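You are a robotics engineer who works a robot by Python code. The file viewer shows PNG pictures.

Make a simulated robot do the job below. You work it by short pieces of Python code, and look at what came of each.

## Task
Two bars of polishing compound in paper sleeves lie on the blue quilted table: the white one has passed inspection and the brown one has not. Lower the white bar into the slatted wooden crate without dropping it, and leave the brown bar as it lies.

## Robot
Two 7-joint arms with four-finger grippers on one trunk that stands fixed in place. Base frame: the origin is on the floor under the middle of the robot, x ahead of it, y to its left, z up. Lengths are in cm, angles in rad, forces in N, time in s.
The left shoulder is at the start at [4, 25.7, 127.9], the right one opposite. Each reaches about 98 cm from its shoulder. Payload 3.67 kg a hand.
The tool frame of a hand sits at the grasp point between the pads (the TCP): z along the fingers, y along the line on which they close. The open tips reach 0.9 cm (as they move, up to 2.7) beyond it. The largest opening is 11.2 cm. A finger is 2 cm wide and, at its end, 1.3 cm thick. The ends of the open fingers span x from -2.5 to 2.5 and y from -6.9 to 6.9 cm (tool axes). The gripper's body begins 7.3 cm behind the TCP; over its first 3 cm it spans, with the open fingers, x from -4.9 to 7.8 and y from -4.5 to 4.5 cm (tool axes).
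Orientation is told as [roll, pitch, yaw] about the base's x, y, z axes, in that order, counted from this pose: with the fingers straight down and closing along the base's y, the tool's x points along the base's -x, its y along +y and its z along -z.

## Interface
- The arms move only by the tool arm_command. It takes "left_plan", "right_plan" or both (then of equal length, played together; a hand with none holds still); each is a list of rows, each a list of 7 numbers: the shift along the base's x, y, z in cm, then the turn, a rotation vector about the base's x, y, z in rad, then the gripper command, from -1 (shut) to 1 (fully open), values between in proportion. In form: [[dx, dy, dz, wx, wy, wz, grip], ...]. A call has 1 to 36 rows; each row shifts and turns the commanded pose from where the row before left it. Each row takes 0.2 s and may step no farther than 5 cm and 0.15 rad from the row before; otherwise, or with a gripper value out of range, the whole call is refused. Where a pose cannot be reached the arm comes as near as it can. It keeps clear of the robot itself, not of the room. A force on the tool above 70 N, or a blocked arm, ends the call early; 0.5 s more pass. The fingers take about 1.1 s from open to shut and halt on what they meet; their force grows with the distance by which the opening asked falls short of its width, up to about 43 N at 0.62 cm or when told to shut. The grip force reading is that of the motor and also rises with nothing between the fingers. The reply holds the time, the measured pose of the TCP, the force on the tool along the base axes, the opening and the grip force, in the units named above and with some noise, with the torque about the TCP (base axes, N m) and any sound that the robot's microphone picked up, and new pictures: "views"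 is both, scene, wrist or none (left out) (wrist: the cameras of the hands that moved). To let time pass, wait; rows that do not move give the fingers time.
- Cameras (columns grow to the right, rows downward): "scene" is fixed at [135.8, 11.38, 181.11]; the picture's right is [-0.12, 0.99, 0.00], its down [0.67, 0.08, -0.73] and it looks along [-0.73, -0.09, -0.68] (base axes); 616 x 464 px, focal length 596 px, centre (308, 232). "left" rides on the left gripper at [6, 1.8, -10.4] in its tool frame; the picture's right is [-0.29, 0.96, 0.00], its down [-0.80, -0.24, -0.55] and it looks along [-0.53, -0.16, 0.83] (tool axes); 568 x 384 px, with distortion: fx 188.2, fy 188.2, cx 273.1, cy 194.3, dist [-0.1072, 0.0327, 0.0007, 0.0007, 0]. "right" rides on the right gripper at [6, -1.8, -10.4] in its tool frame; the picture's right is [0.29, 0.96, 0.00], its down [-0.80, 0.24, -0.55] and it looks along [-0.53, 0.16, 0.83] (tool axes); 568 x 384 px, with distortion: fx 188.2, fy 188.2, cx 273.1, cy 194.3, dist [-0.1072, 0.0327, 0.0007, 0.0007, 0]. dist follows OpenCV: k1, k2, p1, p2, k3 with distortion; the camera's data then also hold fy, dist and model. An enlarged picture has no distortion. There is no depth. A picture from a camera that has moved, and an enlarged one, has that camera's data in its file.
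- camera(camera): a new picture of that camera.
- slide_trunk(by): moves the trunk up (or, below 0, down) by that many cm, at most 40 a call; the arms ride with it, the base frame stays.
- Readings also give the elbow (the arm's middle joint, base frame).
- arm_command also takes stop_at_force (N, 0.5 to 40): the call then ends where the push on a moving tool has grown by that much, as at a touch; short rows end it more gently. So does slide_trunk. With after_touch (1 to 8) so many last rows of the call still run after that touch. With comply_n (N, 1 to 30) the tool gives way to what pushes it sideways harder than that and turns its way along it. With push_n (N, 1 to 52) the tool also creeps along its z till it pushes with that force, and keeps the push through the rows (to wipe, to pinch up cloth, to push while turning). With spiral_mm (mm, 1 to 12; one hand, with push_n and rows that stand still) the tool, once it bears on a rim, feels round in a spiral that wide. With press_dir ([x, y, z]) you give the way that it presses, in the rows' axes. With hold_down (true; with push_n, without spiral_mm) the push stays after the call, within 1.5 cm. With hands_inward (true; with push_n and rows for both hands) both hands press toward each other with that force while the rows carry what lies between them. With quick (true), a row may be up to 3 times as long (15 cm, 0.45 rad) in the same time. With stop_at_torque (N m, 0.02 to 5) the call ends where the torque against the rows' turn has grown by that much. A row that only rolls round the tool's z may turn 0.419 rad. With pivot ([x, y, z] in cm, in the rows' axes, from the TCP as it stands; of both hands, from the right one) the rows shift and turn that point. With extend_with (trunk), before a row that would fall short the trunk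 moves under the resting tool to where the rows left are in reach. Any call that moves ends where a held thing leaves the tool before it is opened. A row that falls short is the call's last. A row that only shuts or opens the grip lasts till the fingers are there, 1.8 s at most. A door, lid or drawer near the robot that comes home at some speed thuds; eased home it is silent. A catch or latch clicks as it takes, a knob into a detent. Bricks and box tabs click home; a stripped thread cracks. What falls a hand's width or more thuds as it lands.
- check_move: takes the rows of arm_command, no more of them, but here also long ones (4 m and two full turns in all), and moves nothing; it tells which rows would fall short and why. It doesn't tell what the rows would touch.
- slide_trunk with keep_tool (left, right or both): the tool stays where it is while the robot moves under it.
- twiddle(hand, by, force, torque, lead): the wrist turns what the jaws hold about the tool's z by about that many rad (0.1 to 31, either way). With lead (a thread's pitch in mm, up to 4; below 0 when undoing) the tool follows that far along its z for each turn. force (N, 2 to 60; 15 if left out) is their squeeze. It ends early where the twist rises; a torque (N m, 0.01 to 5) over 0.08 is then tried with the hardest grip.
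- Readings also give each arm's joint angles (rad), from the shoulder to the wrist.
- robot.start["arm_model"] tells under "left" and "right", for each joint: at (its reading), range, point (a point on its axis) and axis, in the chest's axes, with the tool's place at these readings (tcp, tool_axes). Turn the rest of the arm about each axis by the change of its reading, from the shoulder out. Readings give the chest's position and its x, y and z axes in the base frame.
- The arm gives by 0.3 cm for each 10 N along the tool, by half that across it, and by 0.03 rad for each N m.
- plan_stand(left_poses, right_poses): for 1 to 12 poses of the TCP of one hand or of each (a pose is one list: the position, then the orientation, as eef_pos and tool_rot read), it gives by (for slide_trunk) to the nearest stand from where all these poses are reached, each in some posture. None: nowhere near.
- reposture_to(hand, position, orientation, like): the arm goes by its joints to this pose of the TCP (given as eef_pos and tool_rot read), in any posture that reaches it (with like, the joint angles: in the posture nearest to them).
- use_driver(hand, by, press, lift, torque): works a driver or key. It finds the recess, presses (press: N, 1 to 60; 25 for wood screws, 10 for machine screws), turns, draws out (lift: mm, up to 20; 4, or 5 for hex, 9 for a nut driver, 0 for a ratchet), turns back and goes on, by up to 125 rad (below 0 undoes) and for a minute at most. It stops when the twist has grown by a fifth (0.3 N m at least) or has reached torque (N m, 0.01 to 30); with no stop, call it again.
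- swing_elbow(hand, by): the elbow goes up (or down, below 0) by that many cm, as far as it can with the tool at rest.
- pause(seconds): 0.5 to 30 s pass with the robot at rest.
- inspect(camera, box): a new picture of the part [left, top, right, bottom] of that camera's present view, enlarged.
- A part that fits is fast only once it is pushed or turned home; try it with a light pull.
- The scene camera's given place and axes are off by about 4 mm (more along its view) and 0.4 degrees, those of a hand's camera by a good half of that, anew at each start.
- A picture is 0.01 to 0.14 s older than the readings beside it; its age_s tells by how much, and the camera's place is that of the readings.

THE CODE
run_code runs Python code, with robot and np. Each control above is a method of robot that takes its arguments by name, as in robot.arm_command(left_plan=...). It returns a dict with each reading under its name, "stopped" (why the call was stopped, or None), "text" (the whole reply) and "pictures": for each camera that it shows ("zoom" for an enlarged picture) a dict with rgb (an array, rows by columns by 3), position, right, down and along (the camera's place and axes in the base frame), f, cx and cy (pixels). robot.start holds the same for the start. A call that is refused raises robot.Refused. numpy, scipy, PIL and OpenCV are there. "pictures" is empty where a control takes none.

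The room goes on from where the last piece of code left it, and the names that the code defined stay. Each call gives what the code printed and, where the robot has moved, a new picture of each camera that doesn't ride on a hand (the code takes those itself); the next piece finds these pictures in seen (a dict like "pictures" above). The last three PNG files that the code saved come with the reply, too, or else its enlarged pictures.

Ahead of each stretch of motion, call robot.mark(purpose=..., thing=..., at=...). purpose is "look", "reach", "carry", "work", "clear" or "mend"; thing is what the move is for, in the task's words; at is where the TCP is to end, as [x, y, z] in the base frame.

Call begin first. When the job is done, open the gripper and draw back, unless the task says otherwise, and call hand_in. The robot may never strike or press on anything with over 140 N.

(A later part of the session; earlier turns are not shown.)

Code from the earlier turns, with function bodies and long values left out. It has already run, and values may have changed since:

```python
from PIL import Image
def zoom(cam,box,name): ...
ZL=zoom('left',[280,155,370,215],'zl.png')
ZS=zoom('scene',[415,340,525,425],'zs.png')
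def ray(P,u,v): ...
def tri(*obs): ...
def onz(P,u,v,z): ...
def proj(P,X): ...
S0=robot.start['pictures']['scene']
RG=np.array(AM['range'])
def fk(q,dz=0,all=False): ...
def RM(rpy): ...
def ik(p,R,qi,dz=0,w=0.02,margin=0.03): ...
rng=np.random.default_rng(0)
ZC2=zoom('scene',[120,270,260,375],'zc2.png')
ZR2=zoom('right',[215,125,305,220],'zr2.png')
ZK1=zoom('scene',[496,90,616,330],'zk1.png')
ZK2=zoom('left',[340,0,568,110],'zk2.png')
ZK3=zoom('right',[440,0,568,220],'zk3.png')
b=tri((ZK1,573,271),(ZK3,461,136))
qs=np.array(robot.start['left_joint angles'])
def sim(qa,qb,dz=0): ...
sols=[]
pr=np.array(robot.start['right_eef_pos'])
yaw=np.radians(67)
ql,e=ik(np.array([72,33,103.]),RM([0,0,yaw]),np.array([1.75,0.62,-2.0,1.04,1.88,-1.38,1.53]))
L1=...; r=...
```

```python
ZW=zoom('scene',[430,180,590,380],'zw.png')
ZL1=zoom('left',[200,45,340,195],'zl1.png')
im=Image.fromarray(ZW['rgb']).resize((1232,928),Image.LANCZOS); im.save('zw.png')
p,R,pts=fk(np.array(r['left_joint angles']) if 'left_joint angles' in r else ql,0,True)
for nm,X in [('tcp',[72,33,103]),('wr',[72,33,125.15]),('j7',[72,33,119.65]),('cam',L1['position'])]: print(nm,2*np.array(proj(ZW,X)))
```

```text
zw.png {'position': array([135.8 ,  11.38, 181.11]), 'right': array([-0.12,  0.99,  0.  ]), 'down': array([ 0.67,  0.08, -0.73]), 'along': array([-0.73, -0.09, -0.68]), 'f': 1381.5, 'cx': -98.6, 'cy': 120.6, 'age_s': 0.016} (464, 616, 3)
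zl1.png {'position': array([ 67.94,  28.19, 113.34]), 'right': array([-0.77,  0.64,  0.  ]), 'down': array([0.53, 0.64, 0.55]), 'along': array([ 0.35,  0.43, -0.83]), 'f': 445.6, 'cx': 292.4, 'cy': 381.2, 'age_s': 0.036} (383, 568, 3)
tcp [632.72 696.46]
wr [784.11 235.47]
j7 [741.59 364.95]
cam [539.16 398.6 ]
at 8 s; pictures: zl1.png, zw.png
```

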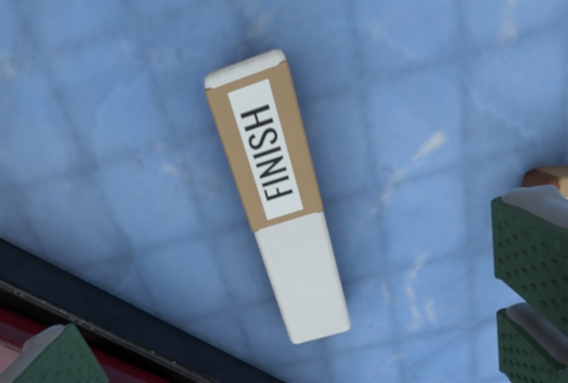

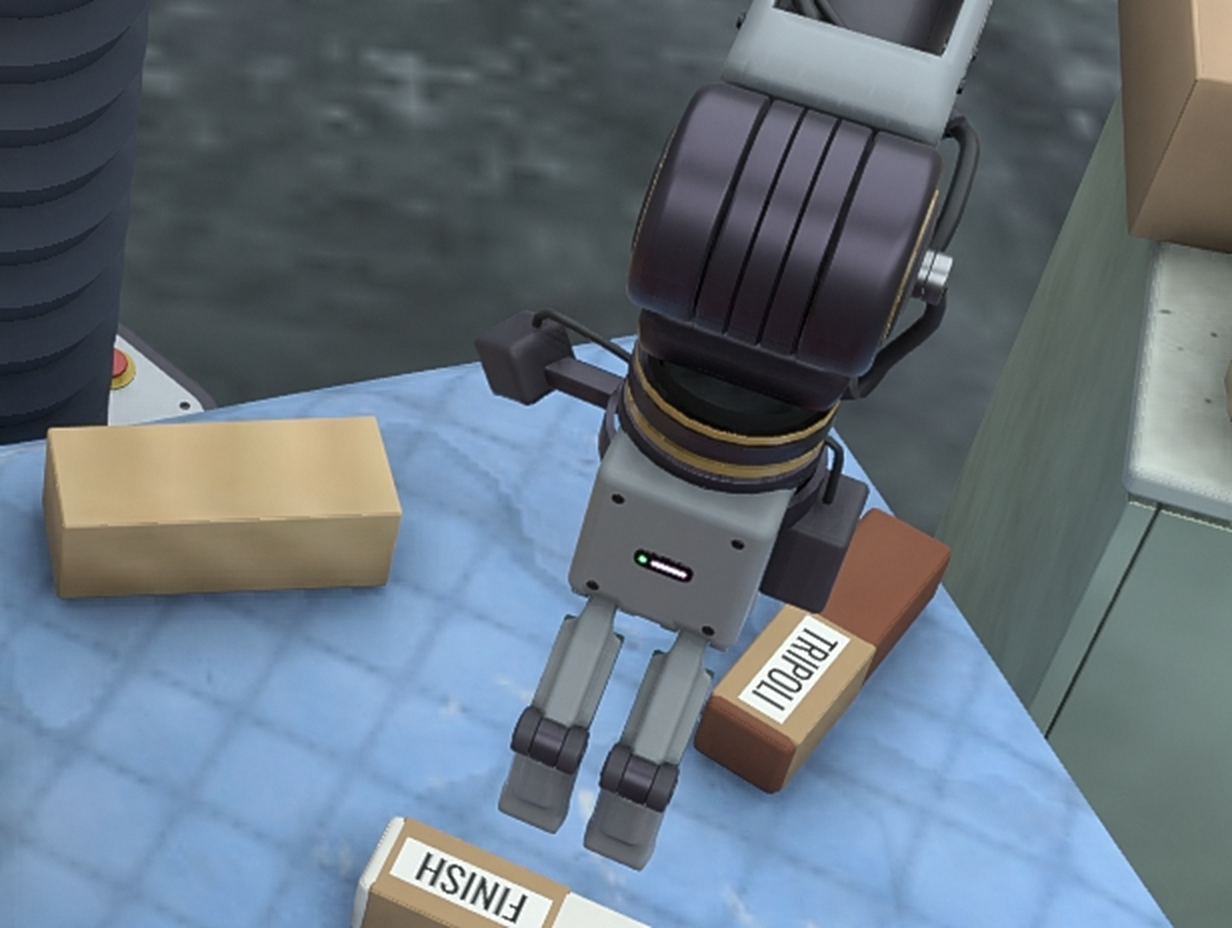

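```python
for a,b,c in [((135,112),(133,183),(269,78)),((306,185),(248,195),(303,209)),((287,231),(240,228),(267,220)),((114,154),(125,217),(228,93))]:
    print(tri((ZS,*a),(ZL,*b),(ZL1,*c)),tri((ZL,*b),(ZL1,*c)),onz(ZL1,*c,88.6))
C=[onz(ZL1,*p,88.5) for p in [(205,80),(283,53),(351,331),(293,345)]];print(C,np.mean(C,0))
d=(C[2]+C[3]-C[0]-C[1])/2;print(np.linalg.norm(d),np.degrees(np.arctan2(d[1],d[0])))
for tx,ty in ((70,-2.5),(70.5,-3.5),(71,-4.5)):
    rows=[[0,0,-14.7,0,0,0,0.3],[0,0,24,0,0,0,-1],[tx-72,ty-33,0,0,0,np.radians(23),-1],[0,0,-23.5,0,0,0,-1]]
    print(tx,ty,robot.check_move(left_plan=rows)['text'])
```

```text
(array([68.53, 27.34, 88.57]), [0.05, 0.04, 0.06]) (array([68.58, 27.31, 88.43]), [0.02, 0.02]) [68.57 27.3  88.6 ]
(array([70.88, 32.8 , 88.68]), [0.11, 0.09, 0.11]) (array([71.02, 32.8 , 88.33]), [0.01, 0.01]) [70.99 32.76 88.6 ]
(array([72.74, 32.05, 88.67]), [0.11, 0.07, 0.13]) (array([72.9 , 32.05, 88.3 ]), [0.04, 0.04]) [72.83 31.97 88.6 ]
(array([70.37, 26.55, 88.63]), [0.06, 0.06, 0.06]) (array([70.44, 26.51, 88.43]), [0.01, 0.01]) [70.42 26.51 88.6 ]
[array([70.9 , 25.46, 88.5 ]), array([67.48, 27.  , 88.5 ]), array([73.27, 40.34, 88.5 ]), array([76.68, 38.79, 88.5 ])] [72.08 32.9  88.5 ]
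14.535764513777726 66.54779838781631
70 -2.5 every row is in reach
70.5 -3.5 every row is in reach
71 -4.5 every row is in reach
at 8 s; pictures: scene
```

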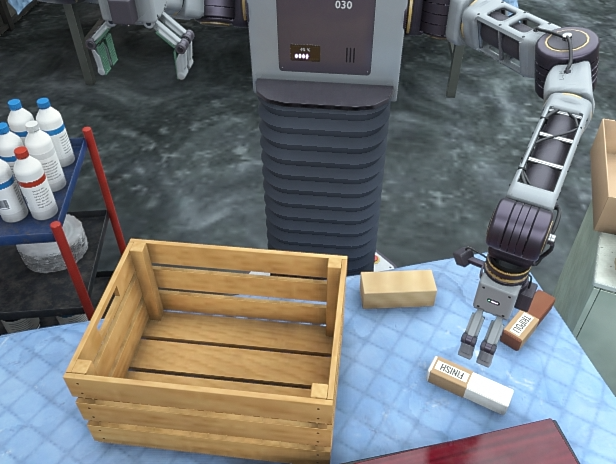

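```python
robot.mark(purpose='reach',thing='white bar',at=[72.1,32.9,88.3])
dz=np.array([1.5,3,3.5,3,2,1.1,0.6]); fr=dz/dz.sum()
g=[0.8,0.6,0.4,0.3,0.3,0.3,0.3]
rows=[[0.1*f,-0.1*f,-float(d),0,0,-0.007*f,gg] for f,d,gg in zip(fr,dz,g)]
r=robot.arm_command(left_plan=rows,views='wrist');print(r['text'])
Image.fromarray(r['pictures']['left']['rgb']).resize((1136,768)).save('l.png')
ZW=zoom('scene',[415,320,535,425],'zw.png')
```

```text
time_s: 10.1
left_eef_pos: [72.03, 33.13, 88.33]
left_tool_rot: [0.004, -0.001, 1.168]
left_contact_force: [0.1, 0.2, -0.6]
left_ft_torque: [-0.04, 0.0, 0.0]
left_finger_gap: 7.25
left_finger_force: 0.2
left_joint angles: [1.484, 0.571, -1.929, 0.92, 1.763, -1.206, 1.496]
left_elbow: [35.32, 42.24, 124.7]
right_eef_pos: [53.48, -24.23, 137.0]
right_tool_rot: [-0.001, 0.002, -0.001]
right_contact_force: [0.5, -0.8, -0.5]
right_ft_torque: [0.04, -0.05, 0.0]
right_finger_gap: 11.19
right_finger_force: 0.0
right_joint angles: [2.077, 0.819, -1.484, 1.574, -1.197, 2.009, -2.286]
right_elbow: [26.66, -49.16, 141.31]
left joints allow a turn about the tool's z of: [4.363, -1.571]
trunk travel left (down, up): [-40.5, 10.9]
chest position: [0.73, 0.1, 128.37]
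chest axes: [[1.0, 0.0, -0.0054], [0.0, 1.0, -0.0001], [0.0054, 0.0001, 1.0]]
zw.png {'position': array([135.8 ,  11.38, 181.11]), 'right': array([-0.12,  0.99,  0.  ]), 'down': array([ 0.67,  0.08, -0.73]), 'along': array([-0.73, -0.09, -0.68]), 'f': 2631.5, 'cx': -430.0, 'cy': -388.9, 'age_s': 0.024} (464, 616, 3)
at 10 s; pictures: scene, l.png, zw.png
```

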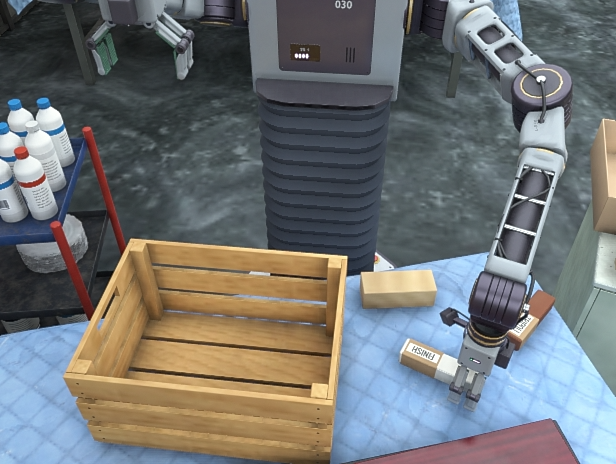

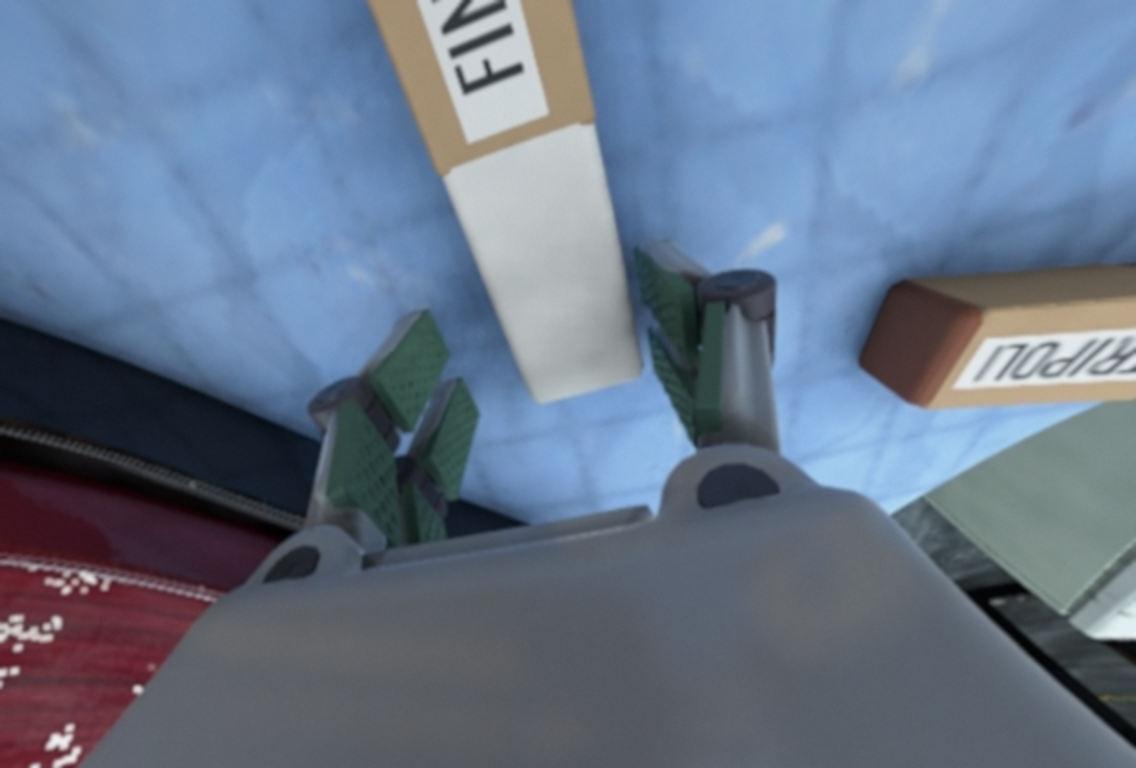

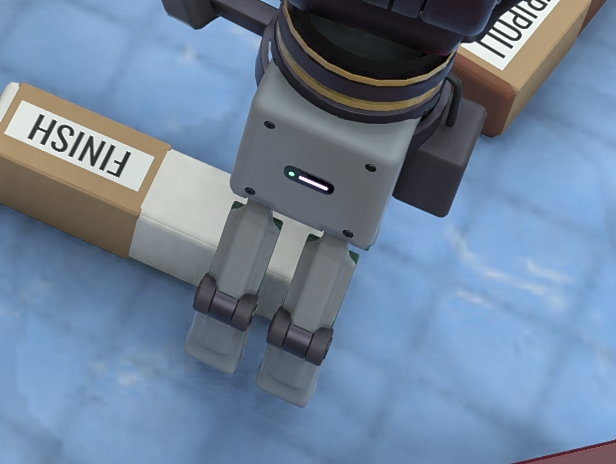

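```python
L2=r['pictures']['left']
ZS2=zoom('scene',[385,320,495,405],'zs2.png')
ZL2=zoom('left',[150,0,380,230],'zl2.png')
r2=robot.camera(camera='scene'); S2=r2['pictures']['scene']
d=np.abs(S2['rgb'].astype(int)-S0['rgb'].astype(int)).sum(2); Image.fromarray(np.clip(d,0,255).astype(np.uint8)).save('diff.png')
```

```text
zs2.png {'position': array([135.8 ,  11.38, 181.11]), 'right': array([-0.12,  0.99,  0.  ]), 'down': array([ 0.67,  0.08, -0.73]), 'along': array([-0.73, -0.09, -0.68]), 'f': 3250.7, 'cx': -412.6, 'cy': -480.4, 'age_s': 0.024} (464, 616, 3)
zl2.png {'position': array([68.03, 28.29, 98.68]), 'right': array([-0.77,  0.64,  0.  ]), 'down': array([0.53, 0.64, 0.55]), 'along': array([ 0.35,  0.43, -0.83]), 'f': 287.1, 'cx': 298.0, 'cy': 325.7, 'age_s': 0.044} (383, 568, 3)
at 10 s; pictures: zs2.png, zl2.png, diff.png
```

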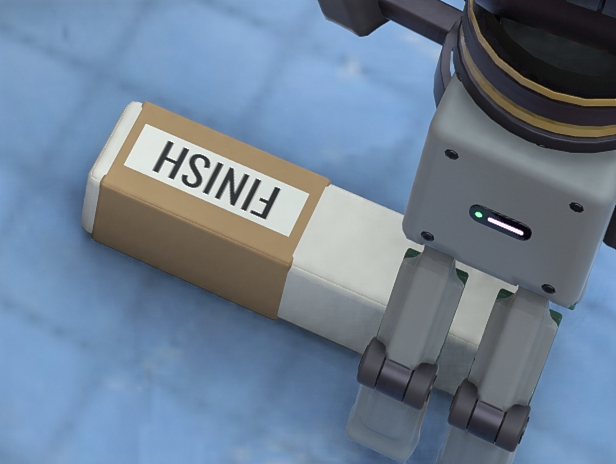

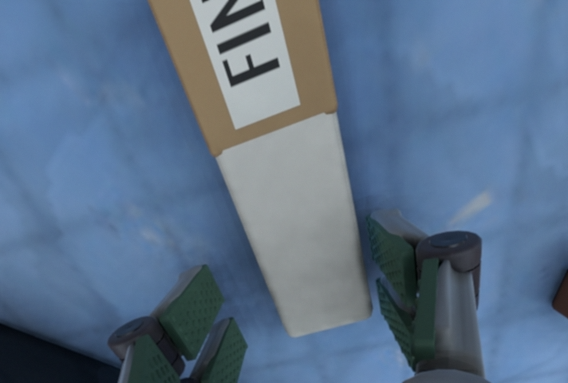

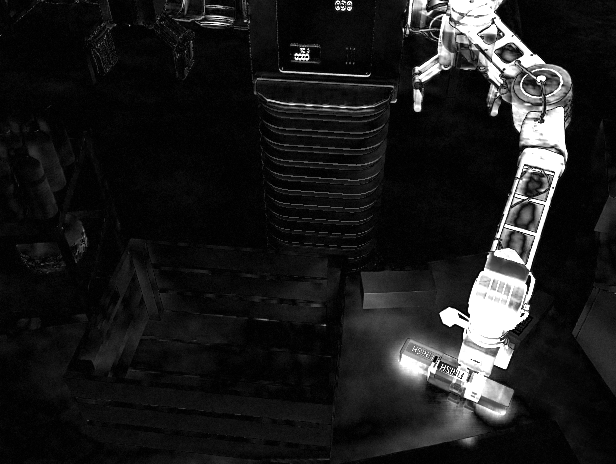

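```python
new=[onz(ZS2,*p,88.6) for p in [(145,124),(309,194),(290,238),(124,165)]]
old=[onz(ZS,*p,88.6) for p in [(135,112),(306,185),(287,231),(114,154)]]
print(np.array(new)-np.array(old))
print(tri((ZS2,309,194),(ZL2,300,104)),tri((ZS2,290,238),(ZL2,235,129)))
E=[onz(ZL2,*p,88.45) for p in [(217,157),(338,111),(372,316),(291,338)]];print(E)
u=((E[2]+E[3])-(E[0]+E[1]))/2;print(np.degrees(np.arctan2(u[1],u[0])));u/=np.linalg.norm(u)
print('centre',(E[2]+E[3])/2-u*7.3, np.array([72.08,32.9,88.5])+np.mean(np.array(new)-np.array(old),0))
```

```text
[[-3.44 -5.17  0.  ]
 [-3.4  -5.16  0.  ]
 [-3.39 -5.11  0.  ]
 [-3.39 -5.14  0.  ]]
(array([67.49, 27.77, 88.76]), [0.03, 0.03]) (array([69.29, 27.05, 88.67]), [0.0, 0.0])
[array([70.27, 27.16, 88.45]), array([66.75, 28.61, 88.45]), array([69.65, 35.15, 88.45]), array([72.99, 33.84, 88.45])]
66.96900178209854
centre [68.46 27.78 88.45] [68.67 27.75 88.5 ]
at 10 s; pictures: none, as the robot has not moved
```

```python
robot.mark(purpose='reach',thing='white bar',at=[68.6,27.8,88.3])
cur=np.array(r['left_eef_pos']); d=np.array([68.6,27.8,88.33])-cur
fr=[0.2,0.35,0.3,0.15]
r=robot.arm_command(left_plan=[[*(float(v) for v in d*f),0,0,0,0.3] for f in fr],views='wrist');print(r['text'])
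L3=r['pictures']['left'];Image.fromarray(L3['rgb']).resize((1136,768)).save('l.png')
ZW=zoom('scene',[385,300,505,405],'zw.png')
```

```text
time_s: 11.4
left_eef_pos: [68.5, 27.6, 88.51]
left_tool_rot: [0.004, -0.002, 1.168]
left_contact_force: [0.8, 0.1, -0.6]
left_ft_torque: [-0.01, -0.04, 0.01]
left_finger_gap: 7.25
left_finger_force: 0.1
left_joint angles: [1.517, 0.62, -1.937, 1.164, 1.689, -1.187, 1.698]
left_elbow: [34.43, 43.64, 125.62]
right_eef_pos: [53.5, -24.24, 136.99]
right_tool_rot: [-0.001, 0.002, -0.001]
right_contact_force: [0.8, -0.1, 0.9]
right_ft_torque: [0.03, 0.0, 0.02]
right_finger_gap: 11.19
right_finger_force: 0.1
right_joint angles: [2.077, 0.819, -1.485, 1.573, -1.197, 2.009, -2.286]
right_elbow: [26.66, -49.16, 141.31]
left joints allow a turn about the tool's z of: [4.538, -1.222]
trunk travel left (down, up): [-40.5, 10.9]
chest position: [0.72, 0.08, 128.37]
chest axes: [[1.0, 0.0, -0.0053], [0.0, 1.0, 0.0], [0.0053, 0.0, 1.0]]
zw.png {'position': array([135.8 ,  11.38, 181.11]), 'right': array([-0.12,  0.99,  0.  ]), 'down': array([ 0.67,  0.08, -0.73]), 'along': array([-0.73, -0.09, -0.68]), 'f': 2631.5, 'cx': -297.4, 'cy': -300.5, 'age_s': 0.036} (464, 616, 3)
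at 11 s; pictures: scene, l.png, zw.png
```

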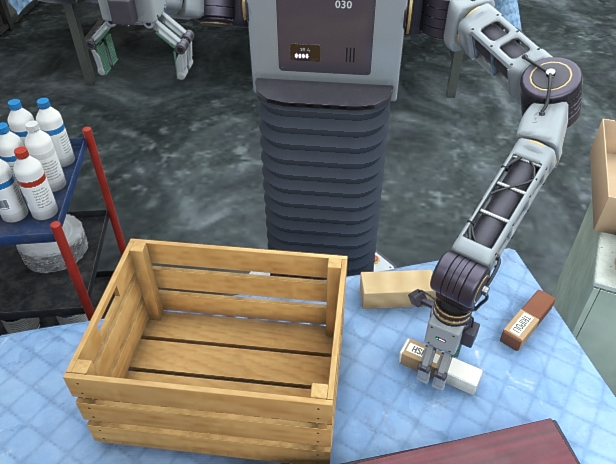

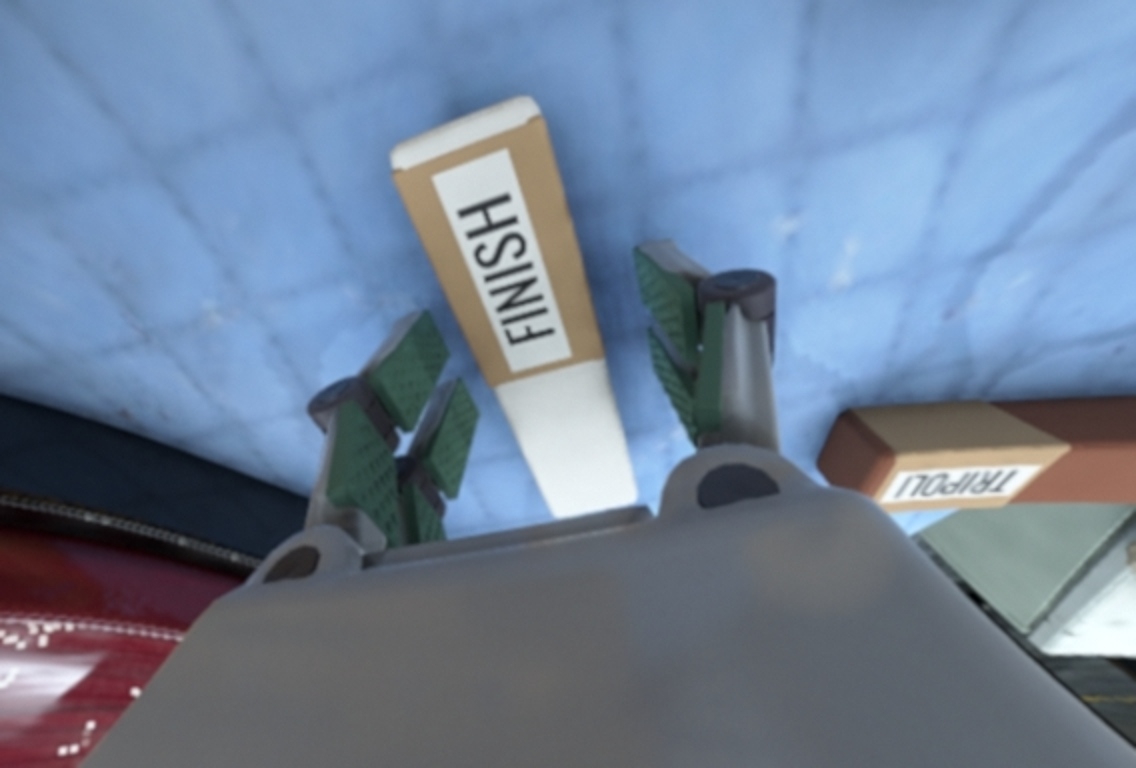

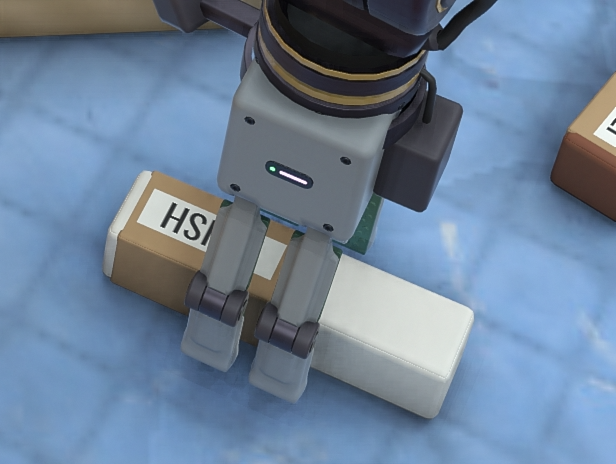

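```python
r=robot.arm_command(left_plan=[[0,0.1,-0.25,0,0,0,0.0],[0,0,0,0,0,0,-0.5],[0,0,0,0,0,0,-0.5]],views='wrist');print(r['text'])
L4=r['pictures']['left'];Image.fromarray(L4['rgb']).resize((1136,768)).save('l.png')
ZW=zoom('scene',[385,300,505,405],'zw.png')
```

```text
time_s: 12.2
left_eef_pos: [68.66, 27.74, 88.37]
left_tool_rot: [0.005, 0.001, 1.16]
left_contact_force: [-0.3, -0.5, 2.4]
left_mean force: [0.62, -0.23, 0.9]
left_ft_torque: [0.04, -0.02, 0.04]
left_finger_gap: 3.98
left_finger_force: 43.1
left_joint angles: [1.51, 0.614, -1.936, 1.152, 1.691, -1.187, 1.684]
left_elbow: [34.15, 43.74, 125.71]
right_eef_pos: [53.47, -24.26, 137.0]
right_tool_rot: [-0.001, 0.002, -0.001]
right_contact_force: [-0.2, -0.5, 0.2]
right_mean force: [0.18, -0.38, -0.37]
right_ft_torque: [-0.01, 0.02, 0.0]
right_finger_gap: 11.19
right_finger_force: 0.0
right_joint angles: [2.077, 0.819, -1.485, 1.573, -1.197, 2.009, -2.286]
right_elbow: [26.66, -49.16, 141.31]
left joints allow a turn about the tool's z of: [4.538, -1.396]
trunk travel left (down, up): [-40.5, 10.9]
chest position: [0.69, 0.07, 128.37]
chest axes: [[1.0, 0.0, -0.0051], [0.0, 1.0, 0.0002], [0.0051, -0.0002, 1.0]]
zw.png {'position': array([135.8 ,  11.38, 181.11]), 'right': array([-0.12,  0.99,  0.  ]), 'down': array([ 0.67,  0.08, -0.73]), 'along': array([-0.73, -0.09, -0.68]), 'f': 2631.5, 'cx': -297.4, 'cy': -300.5, 'age_s': 0.017} (464, 616, 3)
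at 12 s; pictures: scene, l.png, zw.png
```

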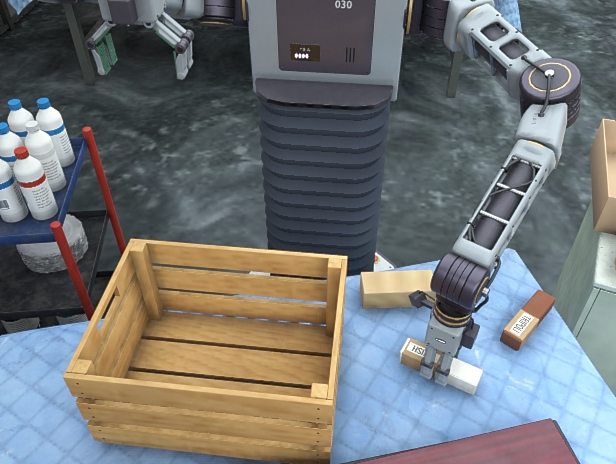

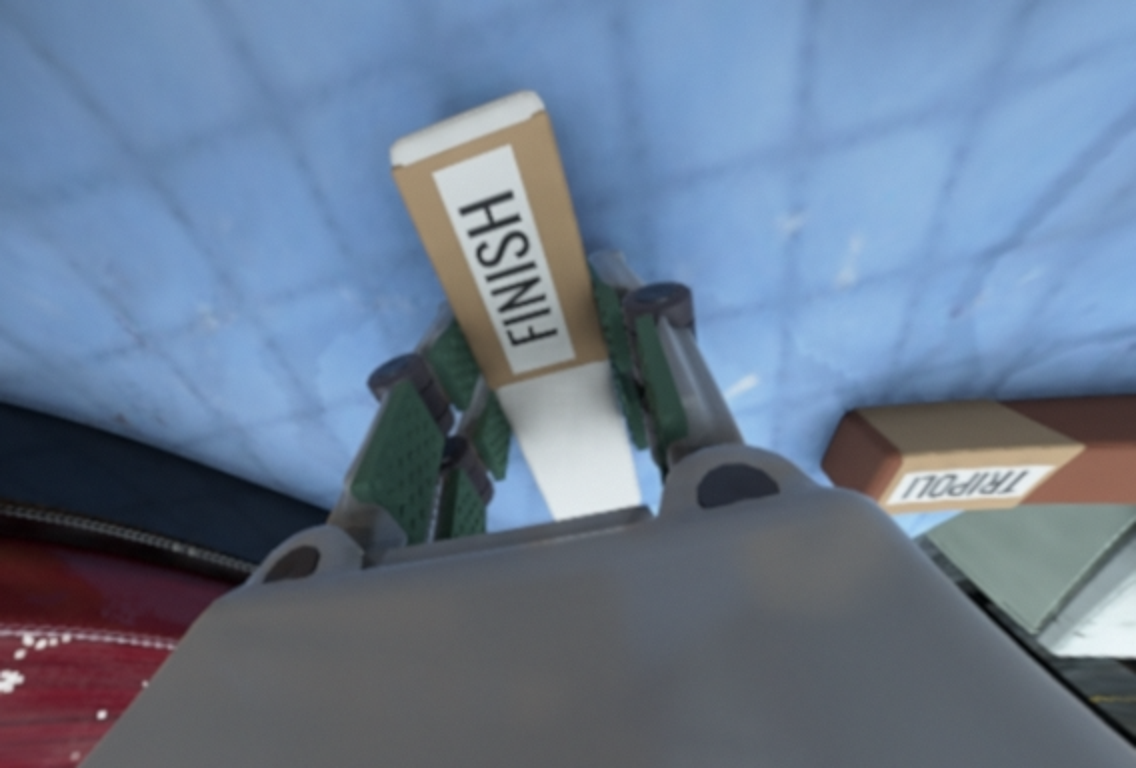

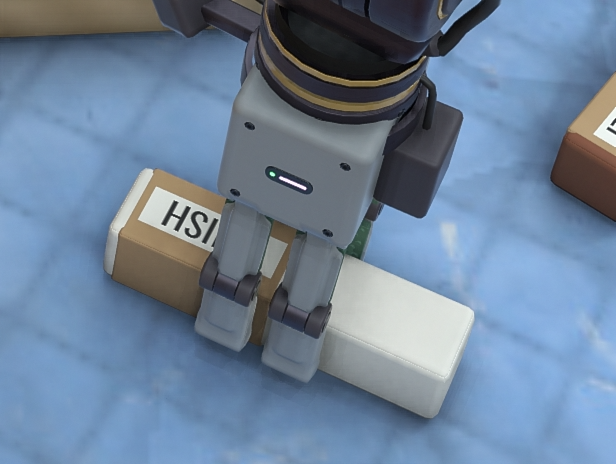

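```python
from scipy.interpolate import PchipInterpolator
def path(pts,n,rot=(0,0,0),grip=-0.5,rs=(0,1)):
    pts=np.array(pts,float); s=np.r_[0,np.cumsum(np.linalg.norm(np.diff(pts,axis=0),axis=1))]
    f=PchipInterpolator(s/s[-1],pts); t=np.linspace(0,1,n+1)
    v=np.minimum(1,np.minimum(np.arange(n)+1,n-np.arange(n))/4.0); u=np.r_[0,np.cumsum(v)]/v.sum()
    P=f(u); a=np.clip((u-rs[0])/(rs[1]-rs[0]),0,1); a=a*a*(3-2*a)
    G=np.broadcast_to(grip,(n,))
    return [[*map(float,P[i+1]-P[i]),*map(float,np.array(rot)*(a[i+1]-a[i])),float(G[i])] for i in range(n)],P
cur=np.array(r['left_eef_pos'])
rows,P=path([cur,cur+[0,0,8],[68.9,26,105],[69.2,21.5,111.3],[69.6,14,113],[70.1,3,113],[70.3,-3.2,112]],19,rot=(0,0,np.pi/2-1.163),rs=(0.15,0.9))
print(P); print(max(np.linalg.norm(x[:3]) for x in rows))
c=robot.check_move(left_plan=rows+[[0,0,-23,0,0,0,-0.5]]);print(c['text'])
if 'every row' in c['text']:
    robot.mark(purpose='carry',thing='white bar',at=[70.3,-3.2,89.3])
    r=robot.arm_command(left_plan=rows,views='wrist');print(r['text'])
    L5=r['pictures']['left'];Image.fromarray(L5['rgb']).resize((1136,768)).save('l.png')
```

```text
[[ 68.66  27.74  88.37]
 [ 68.66  27.74  89.15]
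 [ 68.66  27.74  90.71]
 [ 68.66  27.74  93.03]
 [ 68.66  27.74  96.11]
 [ 68.7   27.5   99.22]
 [ 68.8   26.82 102.31]
 [ 68.91  25.93 105.2 ]
 [ 69.02  24.5  108.16]
 [ 69.14  22.46 110.66]
 [ 69.28  20.04 111.89]
 [ 69.45  16.94 112.71]
 [ 69.61  13.74 113.  ]
 [ 69.76  10.66 113.  ]
 [ 69.91   7.56 113.  ]
 [ 70.04   4.45 113.  ]
 [ 70.16   1.38 112.9 ]
 [ 70.23  -0.92 112.51]
 [ 70.28  -2.44 112.17]
 [ 70.3   -3.2  112.  ]]
3.2896850320209503
every row is in reach
time_s: 16.6
left_eef_pos: [70.38, -3.34, 111.58]
left_tool_rot: [-0.002, -0.001, 1.563]
left_contact_force: [-0.1, -0.3, -4.3]
left_ft_torque: [0.01, 0.0, 0.01]
left_finger_gap: 3.98
left_finger_force: 43.1
left_joint angles: [1.765, -0.003, -1.808, 0.796, 1.869, -1.536, 2.335]
left_elbow: [38.57, 22.34, 134.21]
right_eef_pos: [53.41, -24.33, 137.2]
right_tool_rot: [0.001, 0.002, -0.001]
right_contact_force: [0.2, 0.1, 0.2]
right_ft_torque: [0.02, -0.02, 0.02]
right_finger_gap: 11.19
right_finger_force: 0.1
right_joint angles: [2.077, 0.817, -1.484, 1.574, -1.197, 2.011, -2.285]
right_elbow: [26.66, -49.16, 141.31]
left joints allow a turn about the tool's z of: [5.236, -0.698]
trunk travel left (down, up): [-40.5, 10.9]
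chest position: [0.75, -0.17, 128.21]
chest axes: [[1.0, 0.0, -0.0059], [0.0, 1.0, 0.0015], [0.0059, -0.0015, 1.0]]
at 17 s; pictures: scene, l.png
```

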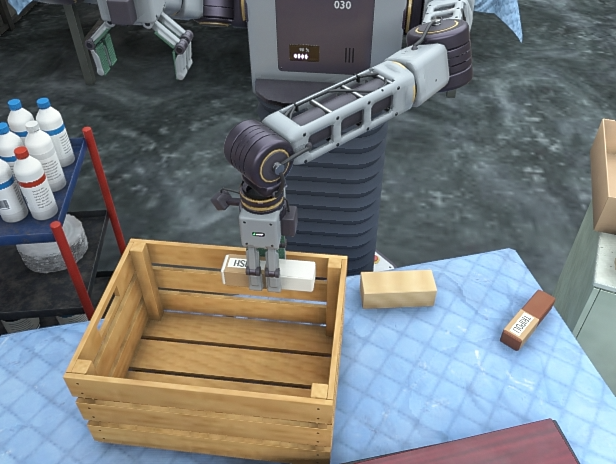

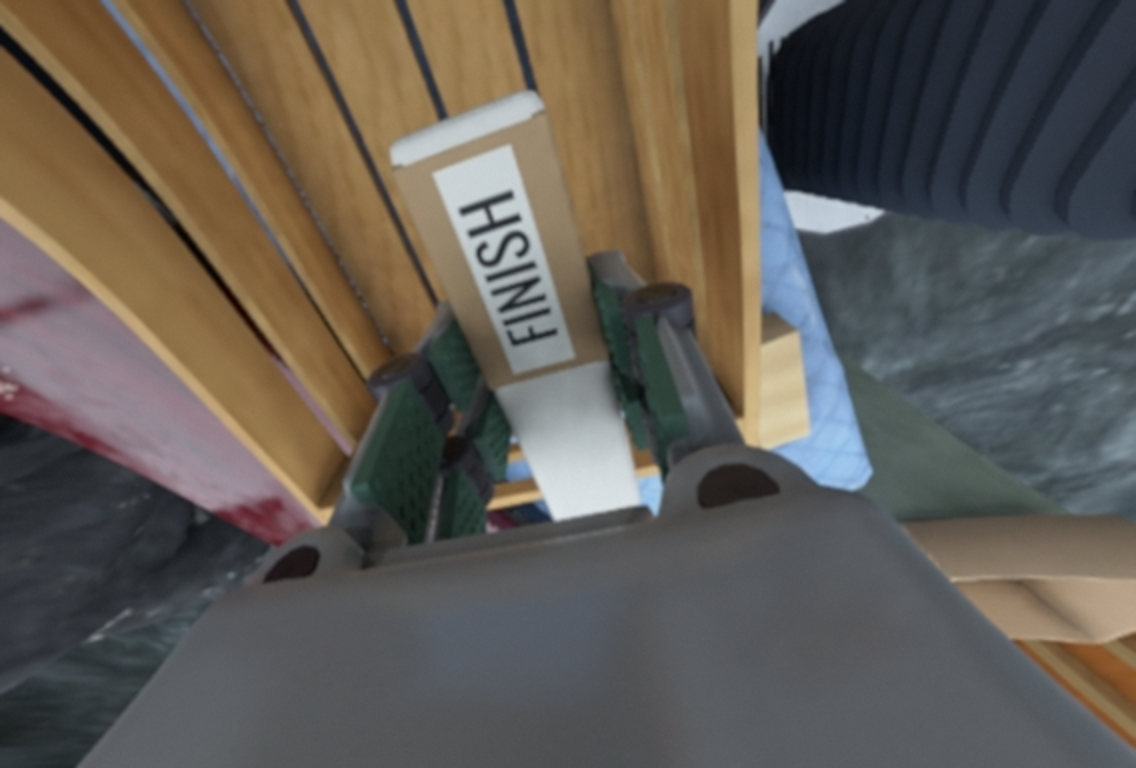

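```python
dz=[1,2,3,3,3,3,2.5,1.7,0.8]
r=robot.arm_command(left_plan=[[0,0,-d,0,0,0,-0.5] for d in dz],views='none')
print(r['left_eef_pos'],r['left_tool_rot'],r['left_contact_force'],r['left_elbow'],r['stopped'])
if r['stopped'] is None and r['left_contact_force'][2]<-1.5:
    r=robot.arm_command(left_plan=[[0,0,-0.3,0,0,0,-0.5]]*12,stop_at_force=4,views='wrist');print(r['text'])
    L6=r['pictures']['left'];Image.fromarray(L6['rgb']).resize((1136,768)).save('l.png')
    ZW=zoom('scene',[170,200,370,400],'zw.png')
```

```text
[70.27, -3.24, 91.85] [-0.001, -0.004, 1.574] [-0.6, 0.4, -3.7] [38.75, 20.32, 124.23] None
time_s: 21.9
left_eef_pos: [70.25, -3.15, 89.39]
left_tool_rot: [-0.001, -0.001, 1.572]
left_contact_force: [-0.4, -0.2, -3.7]
left_ft_torque: [-0.01, -0.06, 0.01]
left_finger_gap: 3.98
left_finger_force: 42.6
left_joint angles: [1.421, -0.089, -1.861, 0.618, 1.705, -1.286, 2.283]
left_elbow: [38.05, 19.53, 122.93]
right_eef_pos: [53.45, -24.33, 137.18]
right_tool_rot: [0.001, 0.002, -0.001]
right_contact_force: [0.2, 0.4, 0.0]
right_ft_torque: [-0.01, 0.03, 0.01]
right_finger_gap: 11.19
right_finger_force: 0.1
right_joint angles: [2.072, 0.824, -1.485, 1.585, -1.199, 2.004, -2.283]
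right_elbow: [27.12, -49.35, 141.83]
left joints allow a turn about the tool's z of: [5.236, -0.698]
trunk travel left (down, up): [-41.0, 10.4]
chest position: [0.75, -0.17, 128.82]
chest axes: [[1.0, 0.0, -0.0061], [0.0, 1.0, 0.0015], [0.0061, -0.0015, 1.0]]
stopped in row 9 (left hand): the force on the tool changed by as much as was asked; the commanded pose now lies on the row's line, as far along as the tool got
zw.png {'position': array([135.8 ,  11.38, 181.11]), 'right': array([-0.12,  0.99,  0.  ]), 'down': array([ 0.67,  0.08, -0.73]), 'along': array([-0.73, -0.09, -0.68]), 'f': 1381.5, 'cx': 396.2, 'cy': 74.2, 'age_s': 0.028} (464, 616, 3)
at 22 s; pictures: scene, l.png, zw.png
```

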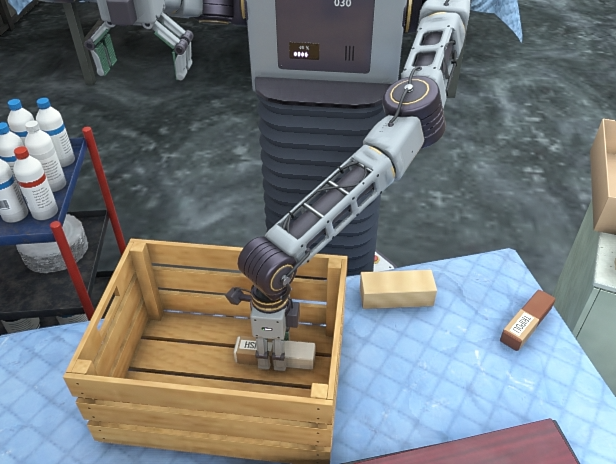

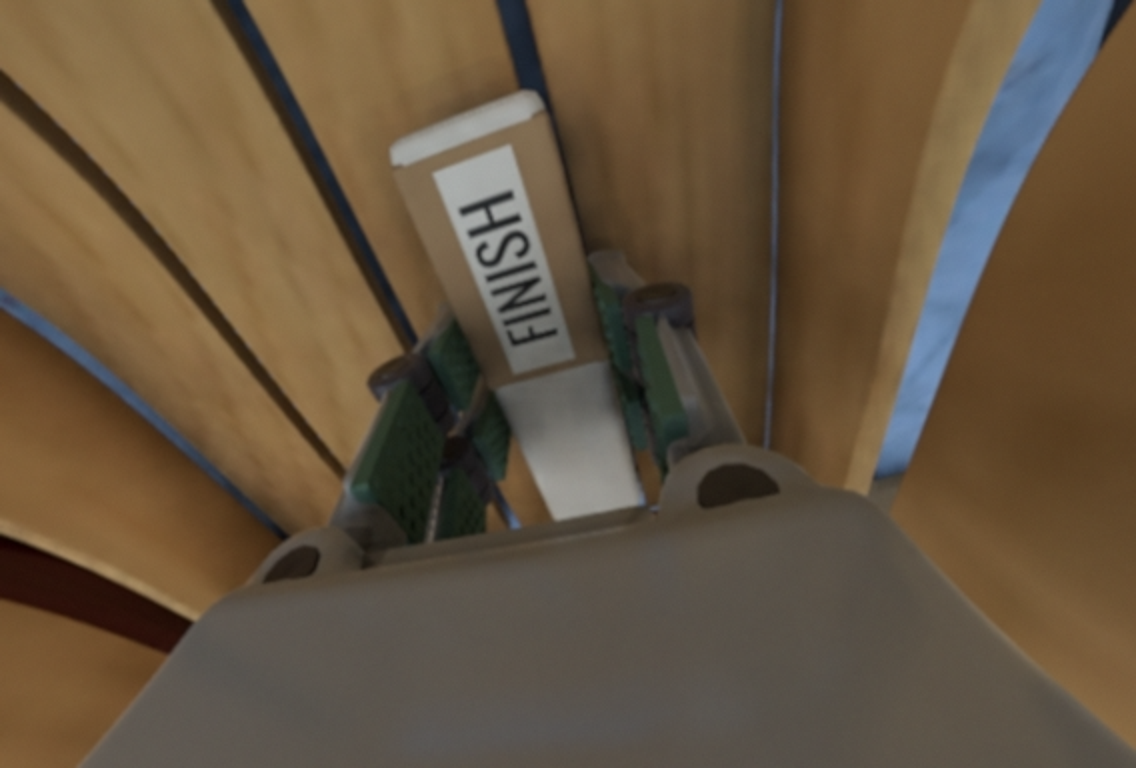

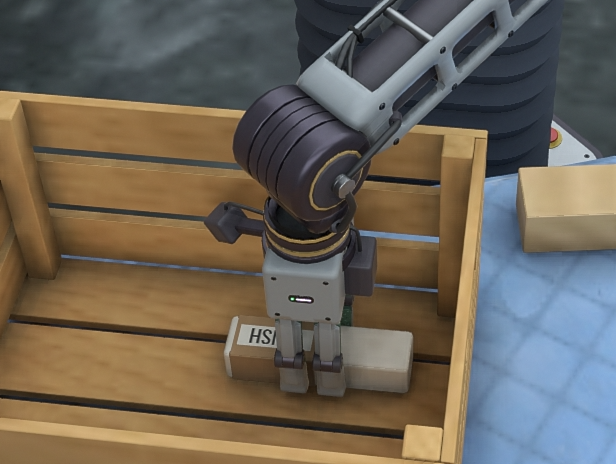

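```python
r=robot.arm_command(left_plan=[[0,0,-0.2,0,0,0,-0.5],[0,0,0,0,0,0,-0.5],[0,0,0,0,0,0,-0.5]],views='none')
print(r['left_eef_pos'],r['left_contact_force'],r.get('left_mean force'),r['left_ft_torque'],r['stopped'])
```

```text
[70.27, -3.11, 89.37] [0.5, 1.5, -0.6] [-0.45, 0.45, -1.3] [-0.19, 0.08, -0.08] None
at 23 s; pictures: scene
```

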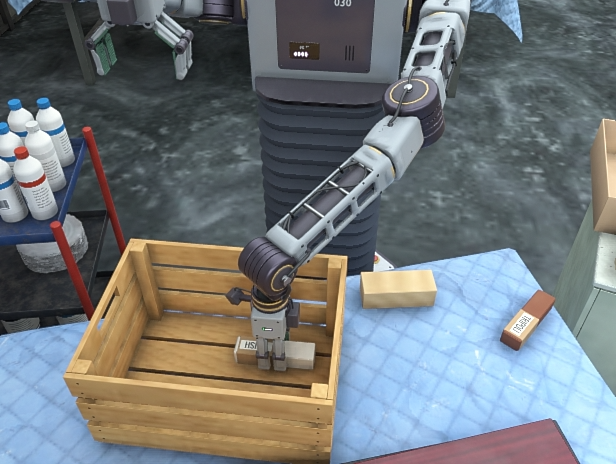

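```python
robot.mark(purpose='clear',thing='white bar',at=[64,1,119])
r=robot.arm_command(left_plan=[[0,0,-0.05,0,0,0,-0.2],[0,0,0,0,0,0,0.15]],views='none')
print(r['left_eef_pos'],r['left_contact_force'],r['left_finger_gap'],r['stopped'])
if r['left_finger_gap']>5.5:
    cur=np.array(r['left_eef_pos'])
    n=13
    rows,P=path([cur,cur+[0,0,10],cur+[0,0,19],[68.3,-1.8,114.5],[64,1,119]],n,grip=[0.15]*8+[0.4,0.7,1,1,1])
    r=robot.arm_command(left_plan=rows,views='wrist');print(r['text'])
    L7=r['pictures']['left'];Image.fromarray(L7['rgb']).resize((1136,768)).save('l.png')
    ZW=zoom('scene',[170,250,370,410],'zw.png')
    S3=robot.camera(camera='scene')['pictures']['scene']
    d=np.abs(S3['rgb'].astype(int)-S0['rgb'].astype(int)).sum(2); Image.fromarray(np.clip(d,0,255).astype(np.uint8)).save('diff.png')
```

```text
[70.35, -3.28, 89.29] [0.1, -0.6, -1.6] 6.49 None
time_s: 27.5
left_eef_pos: [64.2, 0.99, 118.8]
left_tool_rot: [-0.001, 0.001, 1.57]
left_contact_force: [-0.3, -0.3, -0.2]
left_ft_torque: [-0.02, 0.0, 0.01]
left_finger_gap: 11.21
left_finger_force: 0.1
left_joint angles: [1.862, 0.251, -1.677, 1.197, 1.841, -1.641, 2.512]
left_elbow: [37.69, 31.11, 137.81]
right_eef_pos: [53.37, -24.33, 137.22]
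right_tool_rot: [0.001, 0.002, -0.001]
right_contact_force: [0.0, 1.2, 0.7]
right_ft_torque: [-0.01, 0.01, 0.02]
right_finger_gap: 11.19
right_finger_force: 0.1
right_joint angles: [2.084, 0.813, -1.485, 1.564, -1.194, 2.016, -2.29]
right_elbow: [26.88, -49.05, 141.56]
left joints allow a turn about the tool's z of: [5.411, -0.524]
trunk travel left (down, up): [-40.2, 11.2]
chest position: [0.79, -0.21, 127.92]
chest axes: [[1.0, 0.0001, -0.0052], [-0.0001, 1.0, 0.0011], [0.0052, -0.0011, 1.0]]
zw.png {'position': array([135.8 ,  11.38, 181.11]), 'right': array([-0.12,  0.99,  0.  ]), 'down': array([ 0.67,  0.08, -0.73]), 'along': array([-0.73, -0.09, -0.68]), 'f': 1726.9, 'cx': 418.2, 'cy': -52.2, 'age_s': 0.016} (464, 616, 3)
at 27 s; pictures: scene, l.png, zw.png, diff.png
```

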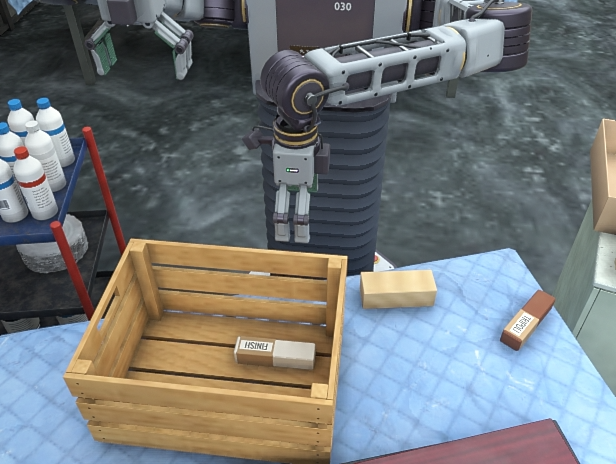

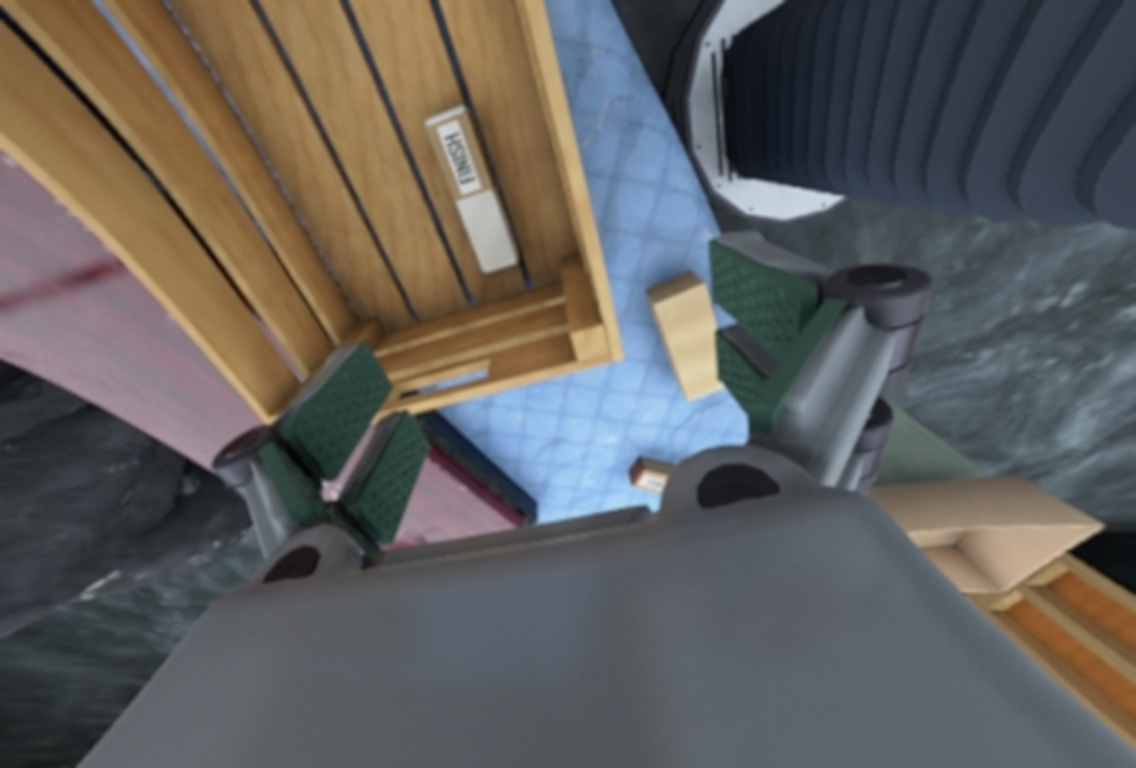

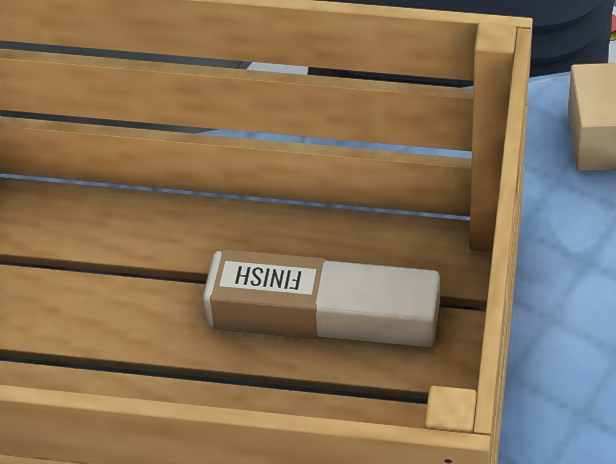

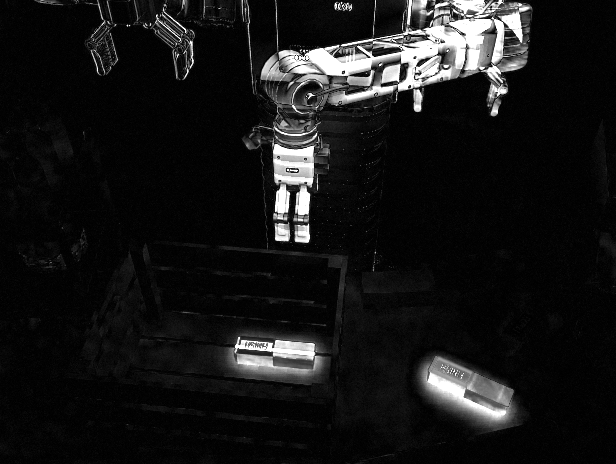

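Request:
hand_in()

```text
Handed in.
```

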